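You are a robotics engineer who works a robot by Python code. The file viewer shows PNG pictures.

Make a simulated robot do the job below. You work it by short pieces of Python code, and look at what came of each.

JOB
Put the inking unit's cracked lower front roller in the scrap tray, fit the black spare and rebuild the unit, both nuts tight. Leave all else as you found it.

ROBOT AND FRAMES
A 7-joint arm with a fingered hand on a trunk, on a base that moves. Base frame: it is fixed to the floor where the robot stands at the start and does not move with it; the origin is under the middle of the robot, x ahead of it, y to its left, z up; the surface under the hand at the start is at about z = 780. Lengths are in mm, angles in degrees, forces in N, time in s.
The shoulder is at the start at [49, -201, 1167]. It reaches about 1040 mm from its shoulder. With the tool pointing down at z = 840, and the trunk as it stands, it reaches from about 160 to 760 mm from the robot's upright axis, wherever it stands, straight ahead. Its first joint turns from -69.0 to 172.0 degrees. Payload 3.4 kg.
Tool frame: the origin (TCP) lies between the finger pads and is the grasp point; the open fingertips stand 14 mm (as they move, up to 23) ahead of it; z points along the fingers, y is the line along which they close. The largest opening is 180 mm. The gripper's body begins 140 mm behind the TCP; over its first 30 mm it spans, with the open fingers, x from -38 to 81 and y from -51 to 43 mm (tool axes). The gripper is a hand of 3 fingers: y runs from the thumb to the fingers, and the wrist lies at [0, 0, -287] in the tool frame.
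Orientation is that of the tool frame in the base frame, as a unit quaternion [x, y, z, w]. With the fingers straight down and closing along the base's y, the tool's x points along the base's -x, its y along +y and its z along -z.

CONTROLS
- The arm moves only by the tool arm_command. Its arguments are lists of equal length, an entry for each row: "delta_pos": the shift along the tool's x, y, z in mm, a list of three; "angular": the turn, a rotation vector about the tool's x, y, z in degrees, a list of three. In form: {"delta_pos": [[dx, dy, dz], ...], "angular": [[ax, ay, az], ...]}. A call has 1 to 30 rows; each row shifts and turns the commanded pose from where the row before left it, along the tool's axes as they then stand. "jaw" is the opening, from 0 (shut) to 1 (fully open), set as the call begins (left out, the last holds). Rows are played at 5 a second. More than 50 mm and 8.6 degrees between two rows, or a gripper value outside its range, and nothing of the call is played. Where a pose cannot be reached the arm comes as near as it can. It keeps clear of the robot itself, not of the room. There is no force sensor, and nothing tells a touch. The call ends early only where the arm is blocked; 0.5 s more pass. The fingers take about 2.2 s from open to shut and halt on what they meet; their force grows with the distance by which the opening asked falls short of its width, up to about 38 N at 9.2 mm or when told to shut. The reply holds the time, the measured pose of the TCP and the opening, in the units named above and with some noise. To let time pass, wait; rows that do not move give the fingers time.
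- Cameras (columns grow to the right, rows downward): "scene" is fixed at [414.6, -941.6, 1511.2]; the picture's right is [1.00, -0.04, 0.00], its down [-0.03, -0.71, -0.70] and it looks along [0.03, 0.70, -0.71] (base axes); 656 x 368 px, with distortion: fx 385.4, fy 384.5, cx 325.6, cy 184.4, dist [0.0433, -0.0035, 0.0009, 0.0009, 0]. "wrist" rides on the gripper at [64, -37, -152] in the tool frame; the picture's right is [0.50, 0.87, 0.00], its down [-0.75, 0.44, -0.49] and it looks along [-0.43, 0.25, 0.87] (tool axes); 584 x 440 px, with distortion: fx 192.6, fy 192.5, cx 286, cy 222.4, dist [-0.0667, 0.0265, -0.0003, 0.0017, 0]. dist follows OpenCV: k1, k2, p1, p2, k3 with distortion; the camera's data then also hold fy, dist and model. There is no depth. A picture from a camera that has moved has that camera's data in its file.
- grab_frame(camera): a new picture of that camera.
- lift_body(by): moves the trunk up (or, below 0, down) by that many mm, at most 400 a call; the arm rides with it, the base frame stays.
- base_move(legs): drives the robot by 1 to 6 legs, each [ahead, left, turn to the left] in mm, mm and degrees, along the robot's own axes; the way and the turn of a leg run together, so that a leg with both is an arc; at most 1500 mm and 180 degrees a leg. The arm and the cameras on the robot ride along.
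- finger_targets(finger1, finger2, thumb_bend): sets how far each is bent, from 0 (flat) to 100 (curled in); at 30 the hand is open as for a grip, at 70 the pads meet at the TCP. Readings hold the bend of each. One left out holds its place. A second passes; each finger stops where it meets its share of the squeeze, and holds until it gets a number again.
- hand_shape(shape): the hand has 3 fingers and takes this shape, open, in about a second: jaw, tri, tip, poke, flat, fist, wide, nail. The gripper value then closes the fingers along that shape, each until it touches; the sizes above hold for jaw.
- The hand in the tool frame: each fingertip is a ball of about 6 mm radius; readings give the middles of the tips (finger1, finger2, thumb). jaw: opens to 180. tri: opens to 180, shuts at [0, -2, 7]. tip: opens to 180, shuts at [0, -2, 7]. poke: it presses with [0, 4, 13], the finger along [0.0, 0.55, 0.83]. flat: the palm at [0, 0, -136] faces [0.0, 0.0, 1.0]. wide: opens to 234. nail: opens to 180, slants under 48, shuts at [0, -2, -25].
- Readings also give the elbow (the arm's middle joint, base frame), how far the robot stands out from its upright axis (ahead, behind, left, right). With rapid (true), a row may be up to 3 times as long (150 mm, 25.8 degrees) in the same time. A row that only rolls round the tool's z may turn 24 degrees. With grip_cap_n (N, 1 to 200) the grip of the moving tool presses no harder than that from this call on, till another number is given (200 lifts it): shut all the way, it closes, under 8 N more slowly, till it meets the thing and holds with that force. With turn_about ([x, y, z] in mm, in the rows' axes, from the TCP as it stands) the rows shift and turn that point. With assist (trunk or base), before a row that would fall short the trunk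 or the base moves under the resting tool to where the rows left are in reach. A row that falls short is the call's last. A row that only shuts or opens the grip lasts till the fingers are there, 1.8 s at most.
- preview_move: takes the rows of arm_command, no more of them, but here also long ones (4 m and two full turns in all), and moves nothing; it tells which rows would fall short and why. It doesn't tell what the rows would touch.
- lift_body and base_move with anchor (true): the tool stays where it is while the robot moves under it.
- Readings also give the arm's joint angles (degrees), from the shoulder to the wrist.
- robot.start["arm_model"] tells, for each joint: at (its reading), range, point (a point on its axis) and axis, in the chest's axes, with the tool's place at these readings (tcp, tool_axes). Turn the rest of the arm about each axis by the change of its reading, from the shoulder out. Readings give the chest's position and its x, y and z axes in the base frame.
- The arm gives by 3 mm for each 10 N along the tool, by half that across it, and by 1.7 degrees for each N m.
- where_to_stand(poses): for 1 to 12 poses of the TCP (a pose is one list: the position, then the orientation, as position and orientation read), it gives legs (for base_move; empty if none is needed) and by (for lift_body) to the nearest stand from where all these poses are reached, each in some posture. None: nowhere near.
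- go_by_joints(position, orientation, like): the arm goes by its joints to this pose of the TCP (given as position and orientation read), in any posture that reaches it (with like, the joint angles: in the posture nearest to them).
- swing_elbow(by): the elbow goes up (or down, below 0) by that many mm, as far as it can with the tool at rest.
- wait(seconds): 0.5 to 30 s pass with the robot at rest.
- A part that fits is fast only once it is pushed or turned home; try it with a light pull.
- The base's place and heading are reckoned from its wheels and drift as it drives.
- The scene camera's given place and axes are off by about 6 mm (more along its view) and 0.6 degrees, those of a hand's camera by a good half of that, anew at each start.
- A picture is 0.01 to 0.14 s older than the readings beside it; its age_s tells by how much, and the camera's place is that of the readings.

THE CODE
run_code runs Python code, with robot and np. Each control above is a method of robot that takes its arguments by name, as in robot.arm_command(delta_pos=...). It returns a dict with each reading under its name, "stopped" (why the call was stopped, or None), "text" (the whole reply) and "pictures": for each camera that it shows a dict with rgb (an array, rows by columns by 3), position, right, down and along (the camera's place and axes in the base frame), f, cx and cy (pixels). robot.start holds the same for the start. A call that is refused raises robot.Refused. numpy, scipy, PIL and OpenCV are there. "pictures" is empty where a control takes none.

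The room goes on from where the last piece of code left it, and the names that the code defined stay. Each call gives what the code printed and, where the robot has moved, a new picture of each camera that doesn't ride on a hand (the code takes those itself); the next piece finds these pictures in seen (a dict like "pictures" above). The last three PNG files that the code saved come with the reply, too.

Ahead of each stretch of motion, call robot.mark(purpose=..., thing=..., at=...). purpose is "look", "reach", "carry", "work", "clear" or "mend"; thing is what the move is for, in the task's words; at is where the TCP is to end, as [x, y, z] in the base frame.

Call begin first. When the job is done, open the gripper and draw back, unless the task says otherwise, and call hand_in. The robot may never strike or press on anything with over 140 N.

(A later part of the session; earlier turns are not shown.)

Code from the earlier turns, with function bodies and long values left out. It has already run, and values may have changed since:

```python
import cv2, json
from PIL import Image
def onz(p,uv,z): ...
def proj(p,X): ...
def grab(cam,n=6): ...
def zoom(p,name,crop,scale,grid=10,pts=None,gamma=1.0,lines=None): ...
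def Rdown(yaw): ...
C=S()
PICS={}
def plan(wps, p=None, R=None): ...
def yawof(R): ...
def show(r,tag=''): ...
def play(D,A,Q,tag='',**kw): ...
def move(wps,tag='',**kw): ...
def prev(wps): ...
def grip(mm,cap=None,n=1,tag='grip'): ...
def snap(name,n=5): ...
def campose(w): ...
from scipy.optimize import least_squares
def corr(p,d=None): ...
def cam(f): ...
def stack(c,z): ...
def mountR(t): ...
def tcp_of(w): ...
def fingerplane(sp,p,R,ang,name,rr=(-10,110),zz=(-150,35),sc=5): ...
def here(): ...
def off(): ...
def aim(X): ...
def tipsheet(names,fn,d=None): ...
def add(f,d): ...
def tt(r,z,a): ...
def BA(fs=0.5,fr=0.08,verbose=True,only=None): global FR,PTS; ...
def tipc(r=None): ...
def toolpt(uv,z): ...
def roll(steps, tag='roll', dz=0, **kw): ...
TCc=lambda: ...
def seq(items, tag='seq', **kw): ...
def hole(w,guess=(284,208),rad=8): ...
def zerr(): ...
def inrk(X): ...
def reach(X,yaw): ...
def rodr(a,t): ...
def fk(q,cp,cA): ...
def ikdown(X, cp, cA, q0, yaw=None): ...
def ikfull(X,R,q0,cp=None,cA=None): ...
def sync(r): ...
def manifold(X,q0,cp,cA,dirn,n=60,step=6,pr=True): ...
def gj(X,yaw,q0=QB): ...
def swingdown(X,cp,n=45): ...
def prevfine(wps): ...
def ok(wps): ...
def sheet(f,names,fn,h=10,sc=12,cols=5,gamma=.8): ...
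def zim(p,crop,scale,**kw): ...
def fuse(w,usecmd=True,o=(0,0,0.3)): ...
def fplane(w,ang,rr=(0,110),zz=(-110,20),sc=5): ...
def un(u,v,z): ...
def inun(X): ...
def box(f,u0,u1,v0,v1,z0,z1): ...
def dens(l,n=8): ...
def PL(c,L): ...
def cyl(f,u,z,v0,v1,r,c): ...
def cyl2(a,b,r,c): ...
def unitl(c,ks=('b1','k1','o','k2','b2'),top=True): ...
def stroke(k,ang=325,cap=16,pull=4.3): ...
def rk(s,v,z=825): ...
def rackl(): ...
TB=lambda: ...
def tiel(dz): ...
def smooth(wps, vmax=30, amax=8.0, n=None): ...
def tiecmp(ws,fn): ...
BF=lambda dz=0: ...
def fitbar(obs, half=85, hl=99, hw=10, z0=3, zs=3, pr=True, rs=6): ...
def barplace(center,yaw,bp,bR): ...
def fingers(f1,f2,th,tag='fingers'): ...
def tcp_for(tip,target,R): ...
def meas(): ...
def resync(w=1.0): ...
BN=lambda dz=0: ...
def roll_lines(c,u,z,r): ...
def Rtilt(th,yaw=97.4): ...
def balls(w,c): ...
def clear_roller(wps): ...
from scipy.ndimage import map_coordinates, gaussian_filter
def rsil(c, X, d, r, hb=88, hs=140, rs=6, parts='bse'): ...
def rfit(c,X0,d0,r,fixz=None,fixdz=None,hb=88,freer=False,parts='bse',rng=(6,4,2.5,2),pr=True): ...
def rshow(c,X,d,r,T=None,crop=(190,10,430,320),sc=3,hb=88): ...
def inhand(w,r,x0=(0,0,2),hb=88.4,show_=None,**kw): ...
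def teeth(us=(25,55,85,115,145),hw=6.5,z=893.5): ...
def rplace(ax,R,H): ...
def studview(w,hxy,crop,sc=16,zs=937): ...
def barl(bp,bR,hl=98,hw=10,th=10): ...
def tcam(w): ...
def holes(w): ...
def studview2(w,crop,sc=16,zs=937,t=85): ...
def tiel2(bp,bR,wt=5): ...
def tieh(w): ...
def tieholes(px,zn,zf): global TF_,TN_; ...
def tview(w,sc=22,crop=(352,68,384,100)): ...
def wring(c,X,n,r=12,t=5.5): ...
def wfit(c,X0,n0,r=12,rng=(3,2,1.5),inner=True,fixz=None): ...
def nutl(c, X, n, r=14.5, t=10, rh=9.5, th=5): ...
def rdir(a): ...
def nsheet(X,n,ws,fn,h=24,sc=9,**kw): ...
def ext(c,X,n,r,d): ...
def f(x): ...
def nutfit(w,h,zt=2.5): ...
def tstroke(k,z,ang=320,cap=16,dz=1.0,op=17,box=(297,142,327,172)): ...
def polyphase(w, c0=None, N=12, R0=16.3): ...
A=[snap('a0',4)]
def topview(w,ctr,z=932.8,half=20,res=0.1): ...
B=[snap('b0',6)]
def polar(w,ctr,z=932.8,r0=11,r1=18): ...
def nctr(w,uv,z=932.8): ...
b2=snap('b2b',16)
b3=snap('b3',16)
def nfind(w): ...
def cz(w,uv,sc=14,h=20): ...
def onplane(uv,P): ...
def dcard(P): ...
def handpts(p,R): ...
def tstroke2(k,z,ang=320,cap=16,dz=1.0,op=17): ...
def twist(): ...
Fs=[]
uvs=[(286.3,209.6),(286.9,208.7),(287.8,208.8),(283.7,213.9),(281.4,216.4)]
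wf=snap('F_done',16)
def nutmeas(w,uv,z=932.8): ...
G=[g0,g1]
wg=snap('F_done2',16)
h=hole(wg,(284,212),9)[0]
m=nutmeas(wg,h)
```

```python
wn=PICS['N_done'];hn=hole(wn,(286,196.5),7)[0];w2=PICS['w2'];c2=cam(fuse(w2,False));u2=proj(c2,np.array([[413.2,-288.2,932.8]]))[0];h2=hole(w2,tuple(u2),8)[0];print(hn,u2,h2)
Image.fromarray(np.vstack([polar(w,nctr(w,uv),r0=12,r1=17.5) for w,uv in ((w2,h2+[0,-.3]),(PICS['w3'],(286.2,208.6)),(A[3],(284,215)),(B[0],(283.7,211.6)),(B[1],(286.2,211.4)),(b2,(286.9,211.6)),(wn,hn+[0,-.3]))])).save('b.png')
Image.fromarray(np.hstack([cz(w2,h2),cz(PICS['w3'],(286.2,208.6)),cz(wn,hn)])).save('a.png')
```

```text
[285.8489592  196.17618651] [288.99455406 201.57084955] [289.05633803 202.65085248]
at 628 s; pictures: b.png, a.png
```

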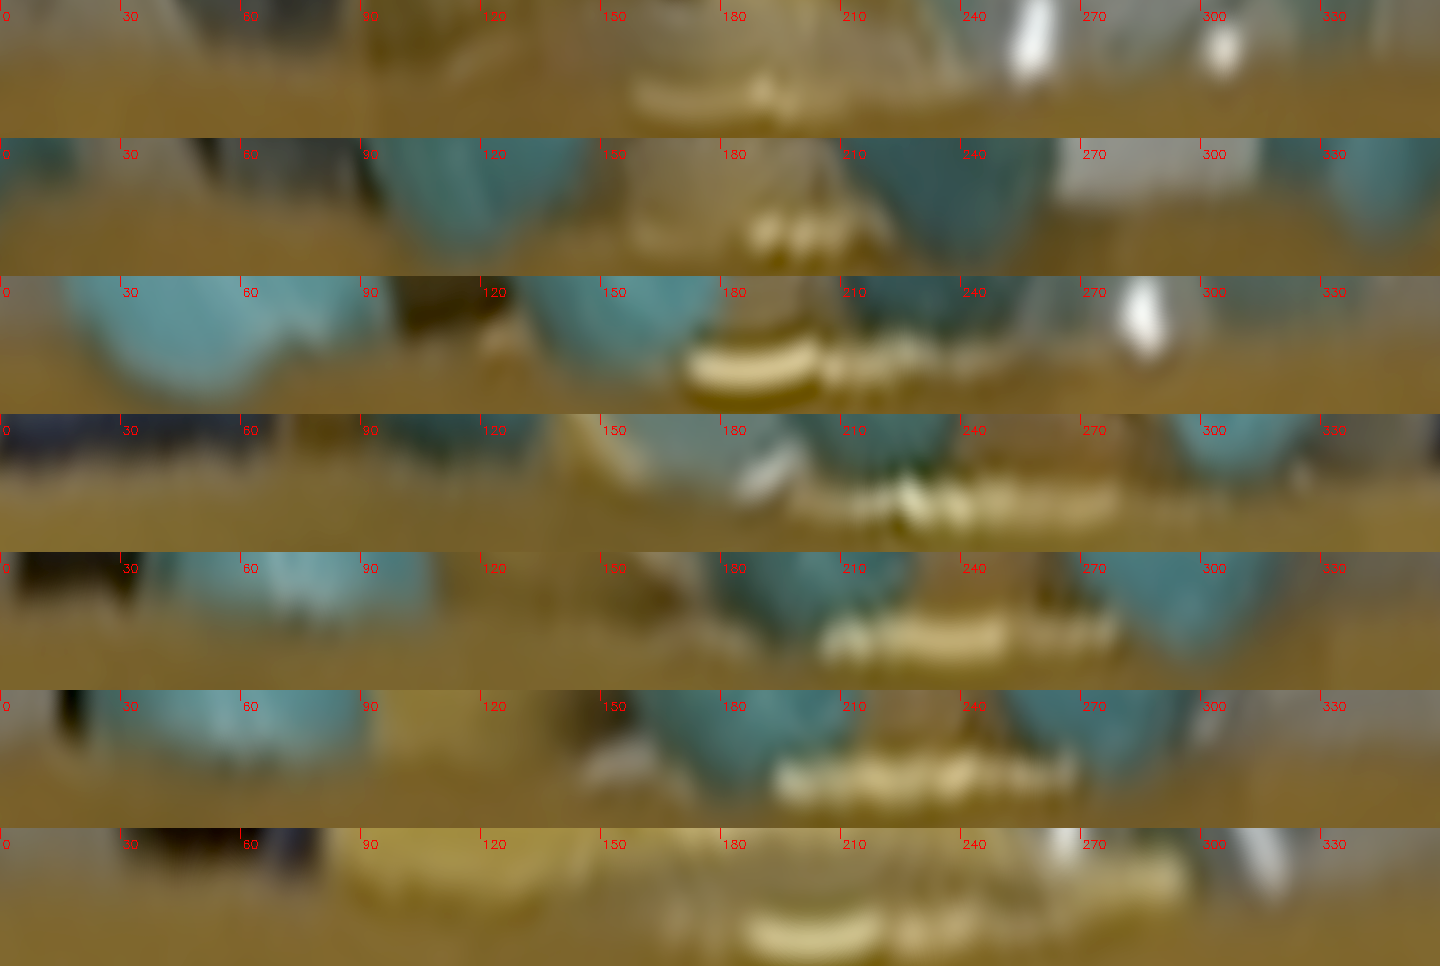

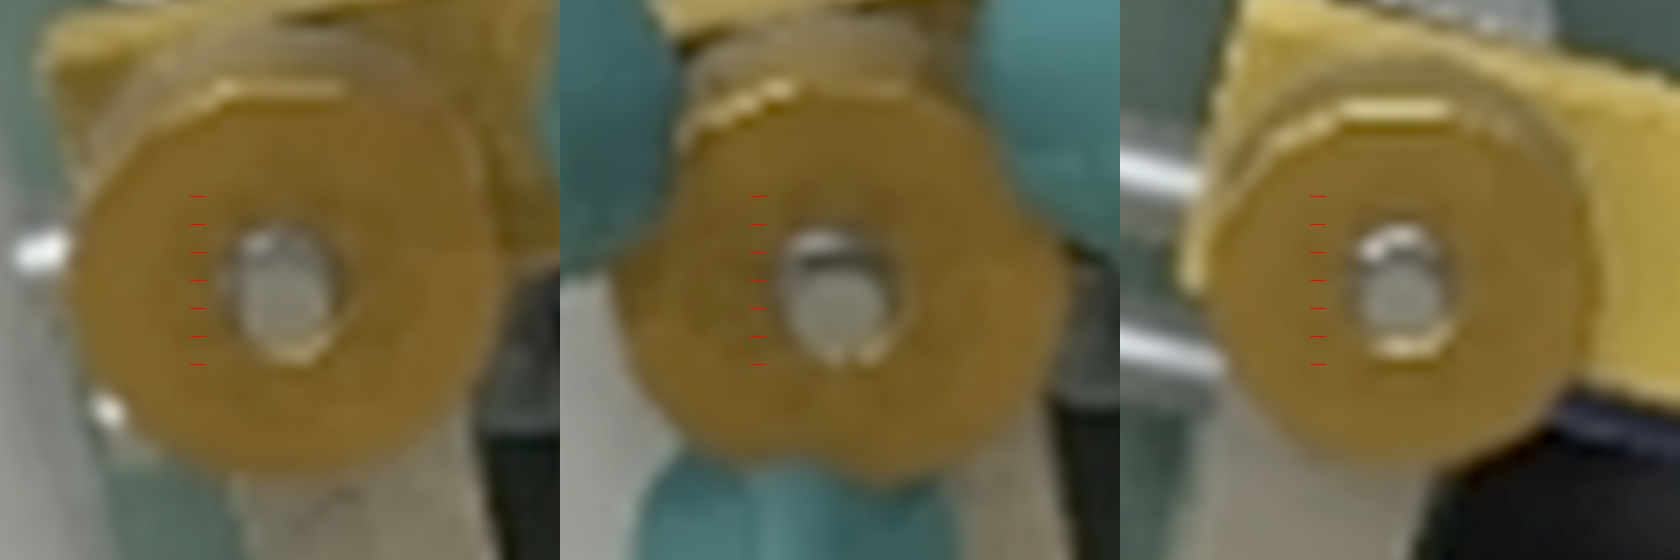

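```python
def phase(w,uv,z=932.8):
    w=fuse(w,False);c=cam(w);ctr=onz(c,uv,z)[:2];im=w['rgb'].astype(np.float32)
    def samp(I,P):
        q=proj(c,np.c_[P.reshape(-1,2),np.full(P.size//2,z)]);return map_coordinates(I,[q[:,1],q[:,0]],order=3).reshape(P.shape[:-1])
    away=ctr-c['position'][:2];a0=np.arctan2(away[1],away[0])
    th=a0+np.radians(np.arange(-110,111,1.));r=np.arange(12,18,.02);U=np.c_[np.cos(th),np.sin(th)];P=ctr+U[:,None]*r[None,:,None]
    Y=samp(im@np.array([.299,.587,.114],np.float32),P);S=samp(im[...,0]-im[...,2],P);E=[]
    for t,y,s in zip(th,Y,S):
        yi,yo=y[:40].mean(),y[-40:].mean()
        if abs(yo-yi)<14 or y[-60:].std()>5 or s[:40].mean()-s[-40:].mean()<45: continue
        f=np.clip((y-yi)/(yo-yi),-.3,1.3);E.append((t,18-f.sum()*.02))
    E=np.array(E)
    if len(E)<30: return None
    t,rr=E.T;out=[]
    M=np.c_[np.ones_like(t),np.cos(t),np.sin(t),np.cos(2*t),np.sin(2*t),np.cos(14*t),np.sin(14*t)]
    f=least_squares(lambda x:M@x-rr,np.r_[14.7,np.zeros(6)],loss='soft_l1',f_scale=.12);x=f.x
    return 'n %d amp %.2f phase %.1f res %.2f'%(len(t),np.hypot(x[5],x[6]),(np.degrees(np.arctan2(x[6],x[5]))/14)%25.714,np.std(M@x-rr))
for n,w,uv in [('F found',PICS['w15'],(282,209.6))]+[('f%d'%i,w,uv) for i,(w,uv) in enumerate(zip(Fs,uvs))]+[('wf',wf,(284,212.3)),('g0',G[0],(282.6,210.8)),('g1',G[1],(284,212.4)),('g2',G[2],(284.7,214.4)),('g3',G[3],(285.3,217.3)),('wg',wg,(285.8,211.4)),('N found',PICS['w3'],(286.2,208.6)),('A2',A[2],(284.3,210.8)),('A3',A[3],(284,215)),('B0',B[0],(283.7,211.6)),('B1',B[1],(286.2,211.4)),('b2',b2,(286.9,211.6)),('b3',b3,(285.3,215.4)),('wn',wn,hn+[0,-.3])]:
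    print(n,phase(w,uv))
```

```text
F found n 125 amp 0.11 phase 18.1 res 0.52
f0 n 125 amp 0.11 phase 21.1 res 0.48
f1 n 193 amp 0.10 phase 4.9 res 0.49
f2 n 193 amp 0.17 phase 8.3 res 0.41
f3 n 149 amp 0.10 phase 0.3 res 0.22
f4 n 154 amp 0.12 phase 0.9 res 0.26
wf n 148 amp 0.19 phase 25.3 res 0.15
g0 n 167 amp 0.17 phase 1.2 res 0.18
g1 n 139 amp 0.17 phase 0.3 res 0.23
g2 n 121 amp 0.14 phase 0.1 res 0.30
g3 n 174 amp 0.28 phase 24.1 res 0.51
wg n 138 amp 0.11 phase 4.1 res 0.28
N found n 111 amp 0.03 phase 21.1 res 0.33
A2 n 113 amp 0.18 phase 14.0 res 0.49
A3 n 86 amp 0.28 phase 22.1 res 0.78
B0 n 169 amp 0.17 phase 17.6 res 0.29
B1 n 82 amp 0.21 phase 18.8 res 0.15
b2 n 83 amp 0.09 phase 9.7 res 0.26
b3 n 96 amp 0.17 phase 11.3 res 0.45
wn n 75 amp 0.20 phase 9.1 res 0.64
at 628 s; pictures: none, as the robot has not moved
```

```python
p0=C.p.copy()
robot.mark(purpose='clear',thing='inking unit',at=[350,70,1070])
C.p=p0+[0,0,16]
W=[(p0+[0,0,16],C.R,8)]+smooth([(p0+[0,3,70],Rdown(10)),([368,-10,1055],Rdown(35)),([350,70,1070],Rdown(60))],vmax=35,amax=8)
C.p=p0
if ok(W):
    move(W[:4],'up'); wa=snap('fin0',3)
    move(W[4:],'back',jaw=1.0)
    w=snap('fin',6);s=grab('scene',12)
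    zoom(s,'a.png',(270,50,560,340),5,grid=0)
    zoom(w,'b.png',(0,0,584,440),2,grid=0)
    s0=PICS['s']
    Image.fromarray(np.hstack([zim(x,(280,85,405,220),7,grid=0,gamma=.8) for x in (s0,s)])).save('c.png')
```

```text
13 every row is in reach

up t 629.6 p [ 381.8  -69.9 1001.7] err [-4.4 -2.8 -1.5] rerr [0.23 0.02 0.08] yaw 9.8 gap 57.4 bend [57.0, 57.0, 57.0] J [109.3, 39.3, -86.0, 119.0, -74.6, 95.7, 161.1] 
back t 631.6 p [ 347.9   67.6 1070.6] err [-2.1 -2.4  0.6] rerr [ 0.24  0.27 -0.16] yaw 59.8 gap 180.0 bend [30.0, 30.0, 26.0] J [113.4, 15.7, -78.8, 106.8, -68.6, 99.8, 124.7]
at 632 s; pictures: scene, a.png, b.png, c.png
```

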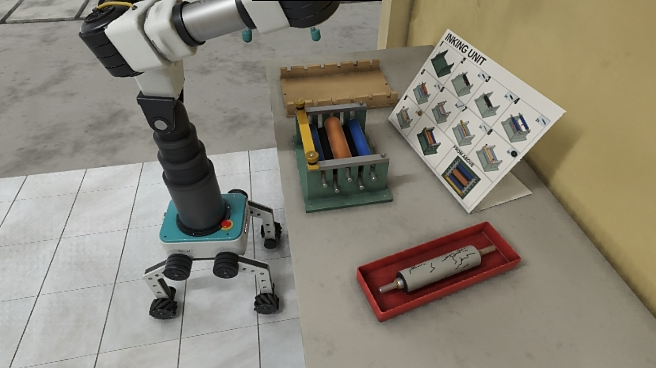

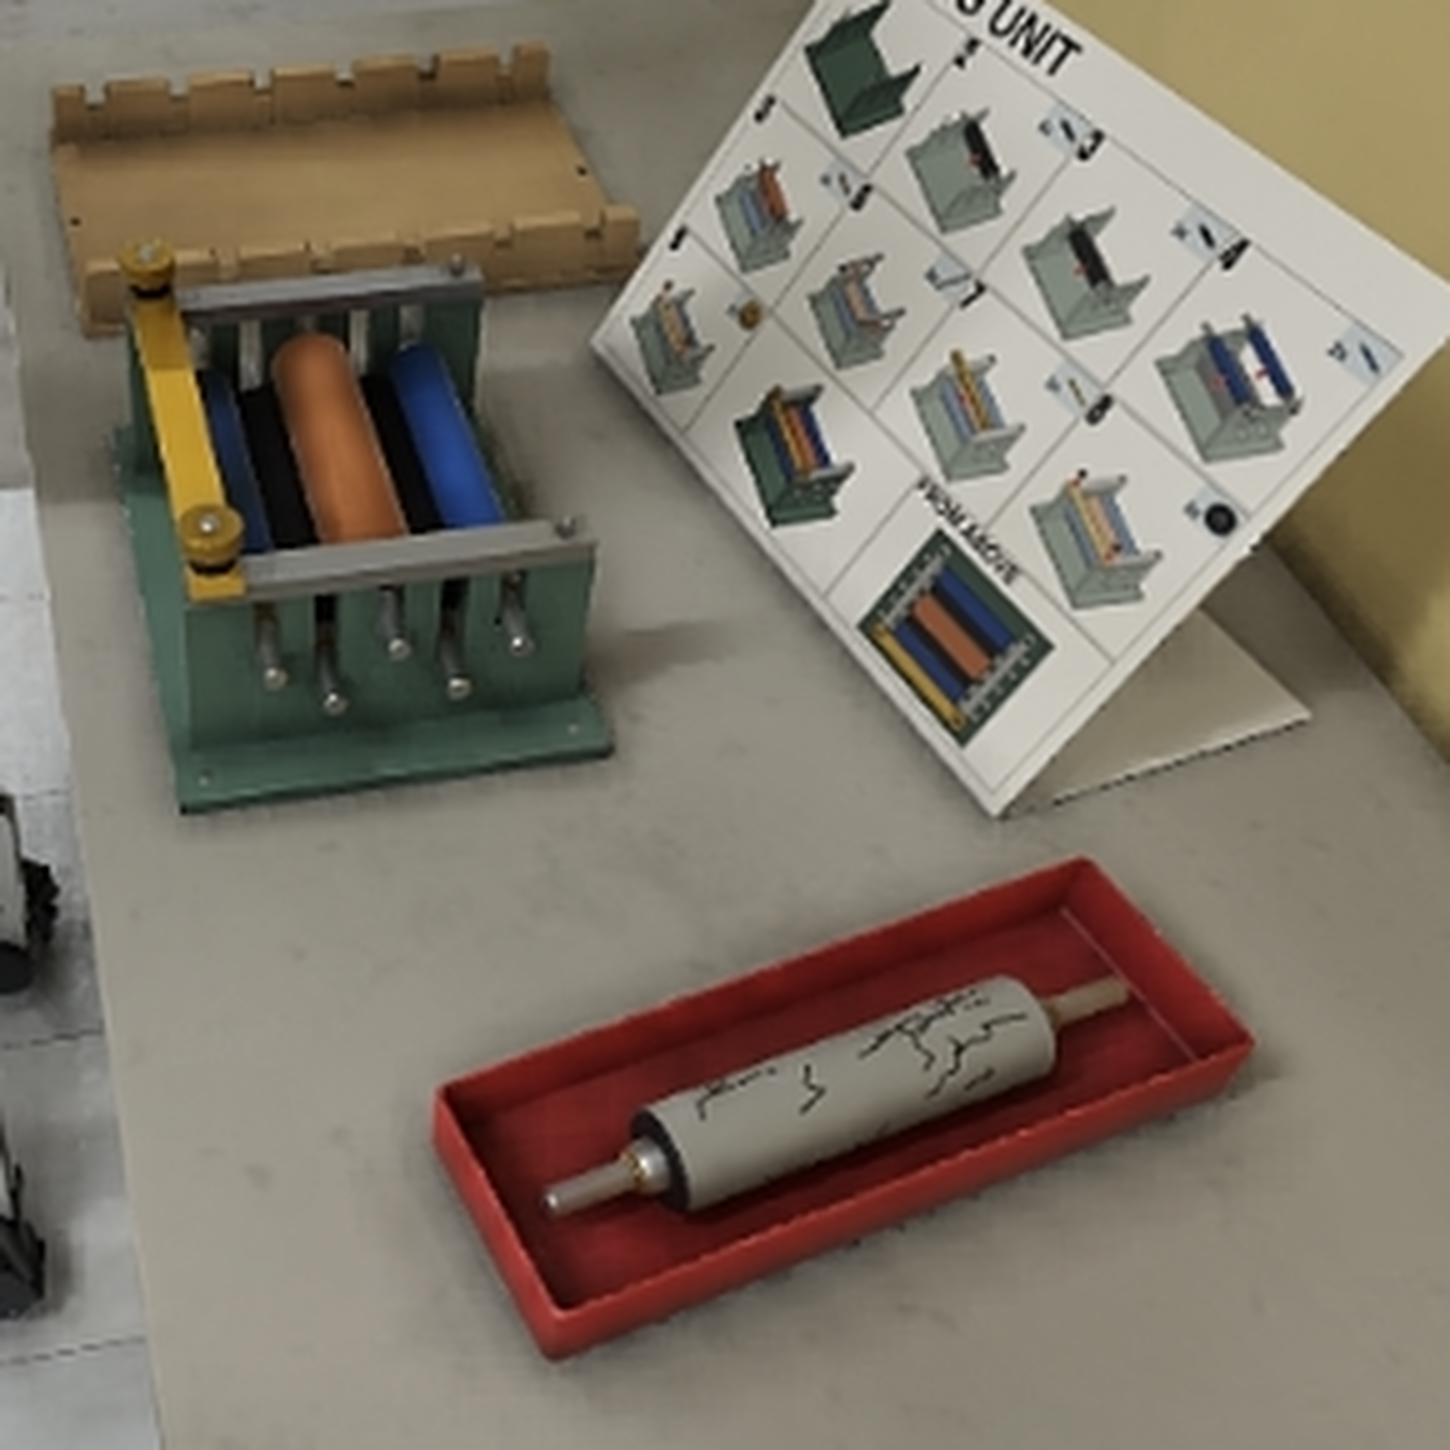

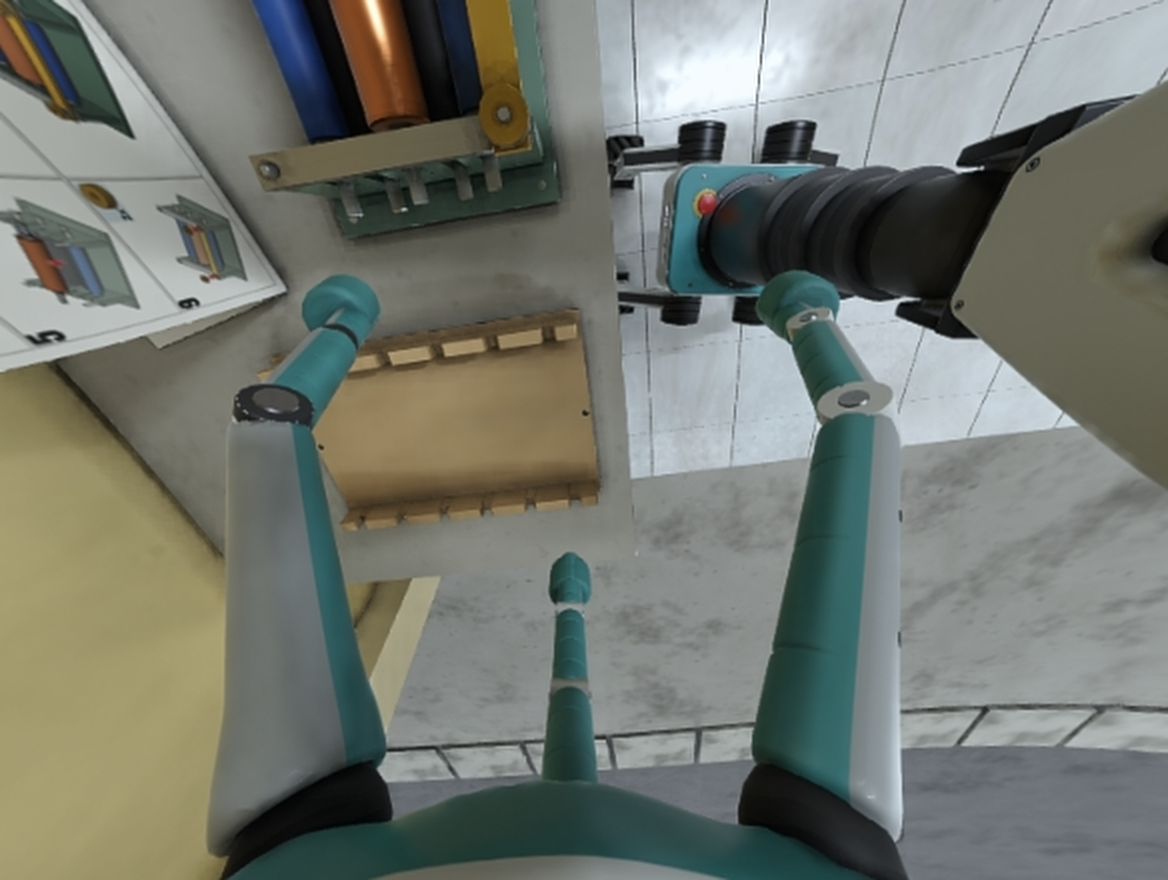

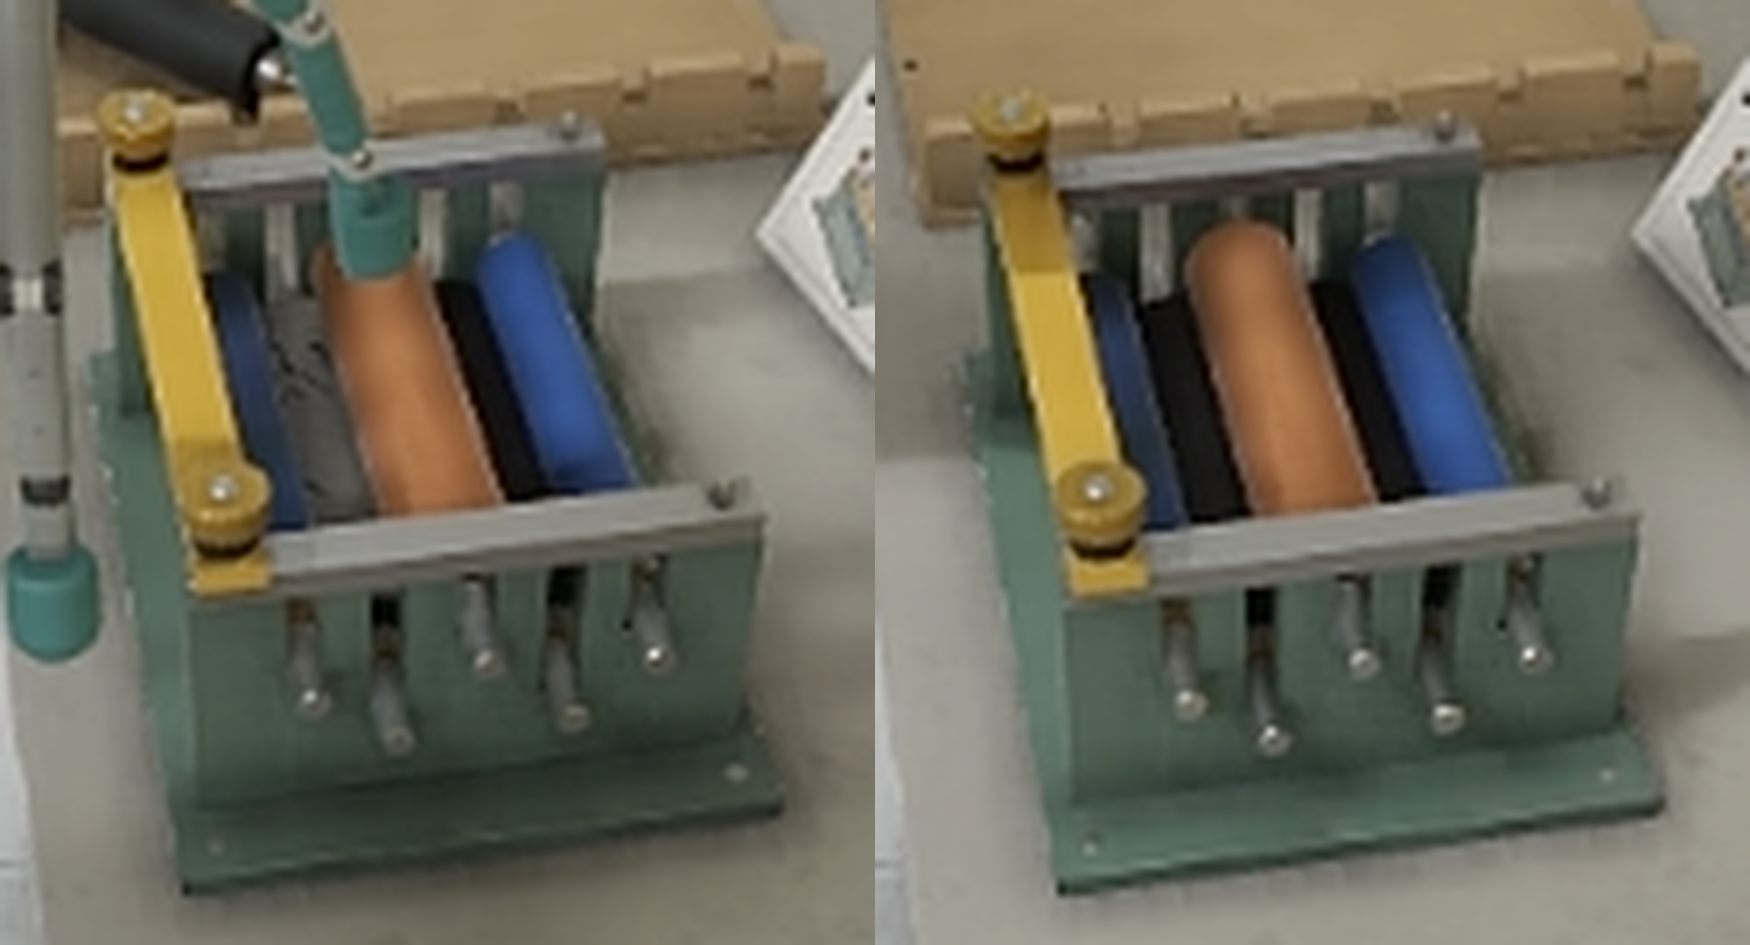

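```python
s=grab('scene',20);s0=PICS['s']
def shift(box):
    a,b=[cv2.cvtColor(x['rgb'],cv2.COLOR_RGB2GRAY).astype(np.float32)[box[1]:box[3],box[0]:box[2]] for x in (s0,s)]
    M=np.eye(2,3,dtype=np.float32)
    cc,M=cv2.findTransformECC(a,b,M,cv2.MOTION_TRANSLATION,(3,100,1e-6),None,1);return M[:,2].round(2),round(cc,2)
for n,b in dict(nearnut=(305,149,320,165),farnut=(294,97,306,110),unit=(305,185,392,213),card=(430,90,520,170),trayL=(352,262,376,325),trayR=(505,235,526,275),rack=(355,90,400,110)).items(): print(n,shift(b))
Image.fromarray(np.vstack([np.hstack([zim(x,b,14,grid=0,gamma=.8) for x in (s0,s)]) for b in ((286,92,316,116),(298,146,328,174))])).save('a.png')
```

```text
nearnut (array([0.25, 0.23], dtype=float32), 0.9)
farnut (array([ 0.12, -0.27], dtype=float32), 0.84)
unit (array([-0.35, -0.69], dtype=float32), 0.83)
card (array([-0.  ,  0.03], dtype=float32), 0.92)
trayL (array([-0.02, -0.02], dtype=float32), 1.0)
trayR (array([ 0.01, -0.05], dtype=float32), 1.0)
rack (array([0.07, 0.04], dtype=float32), 0.99)
at 632 s; pictures: a.png
```

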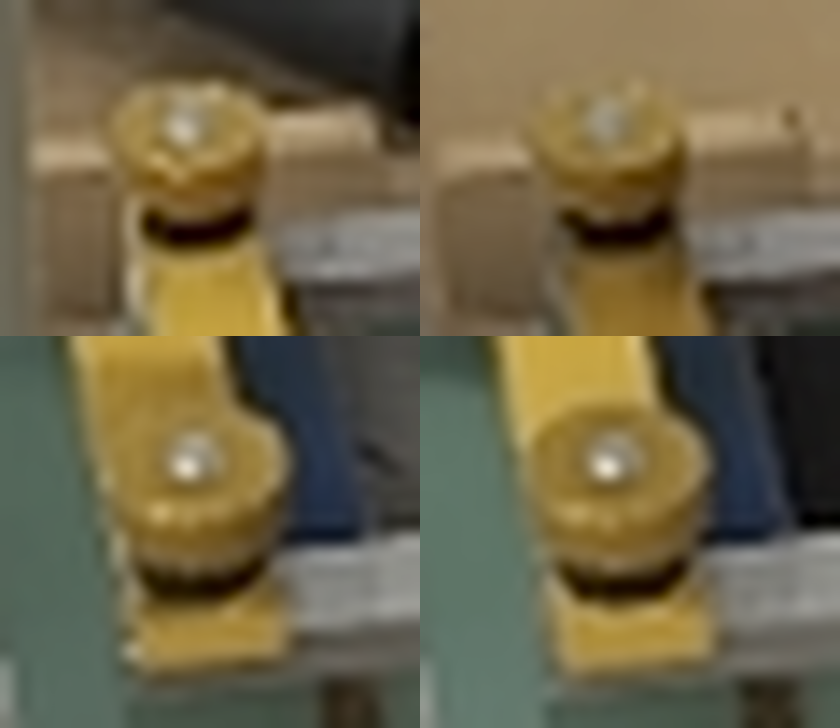

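Request:
hand_in()

```text
Handed in.
```

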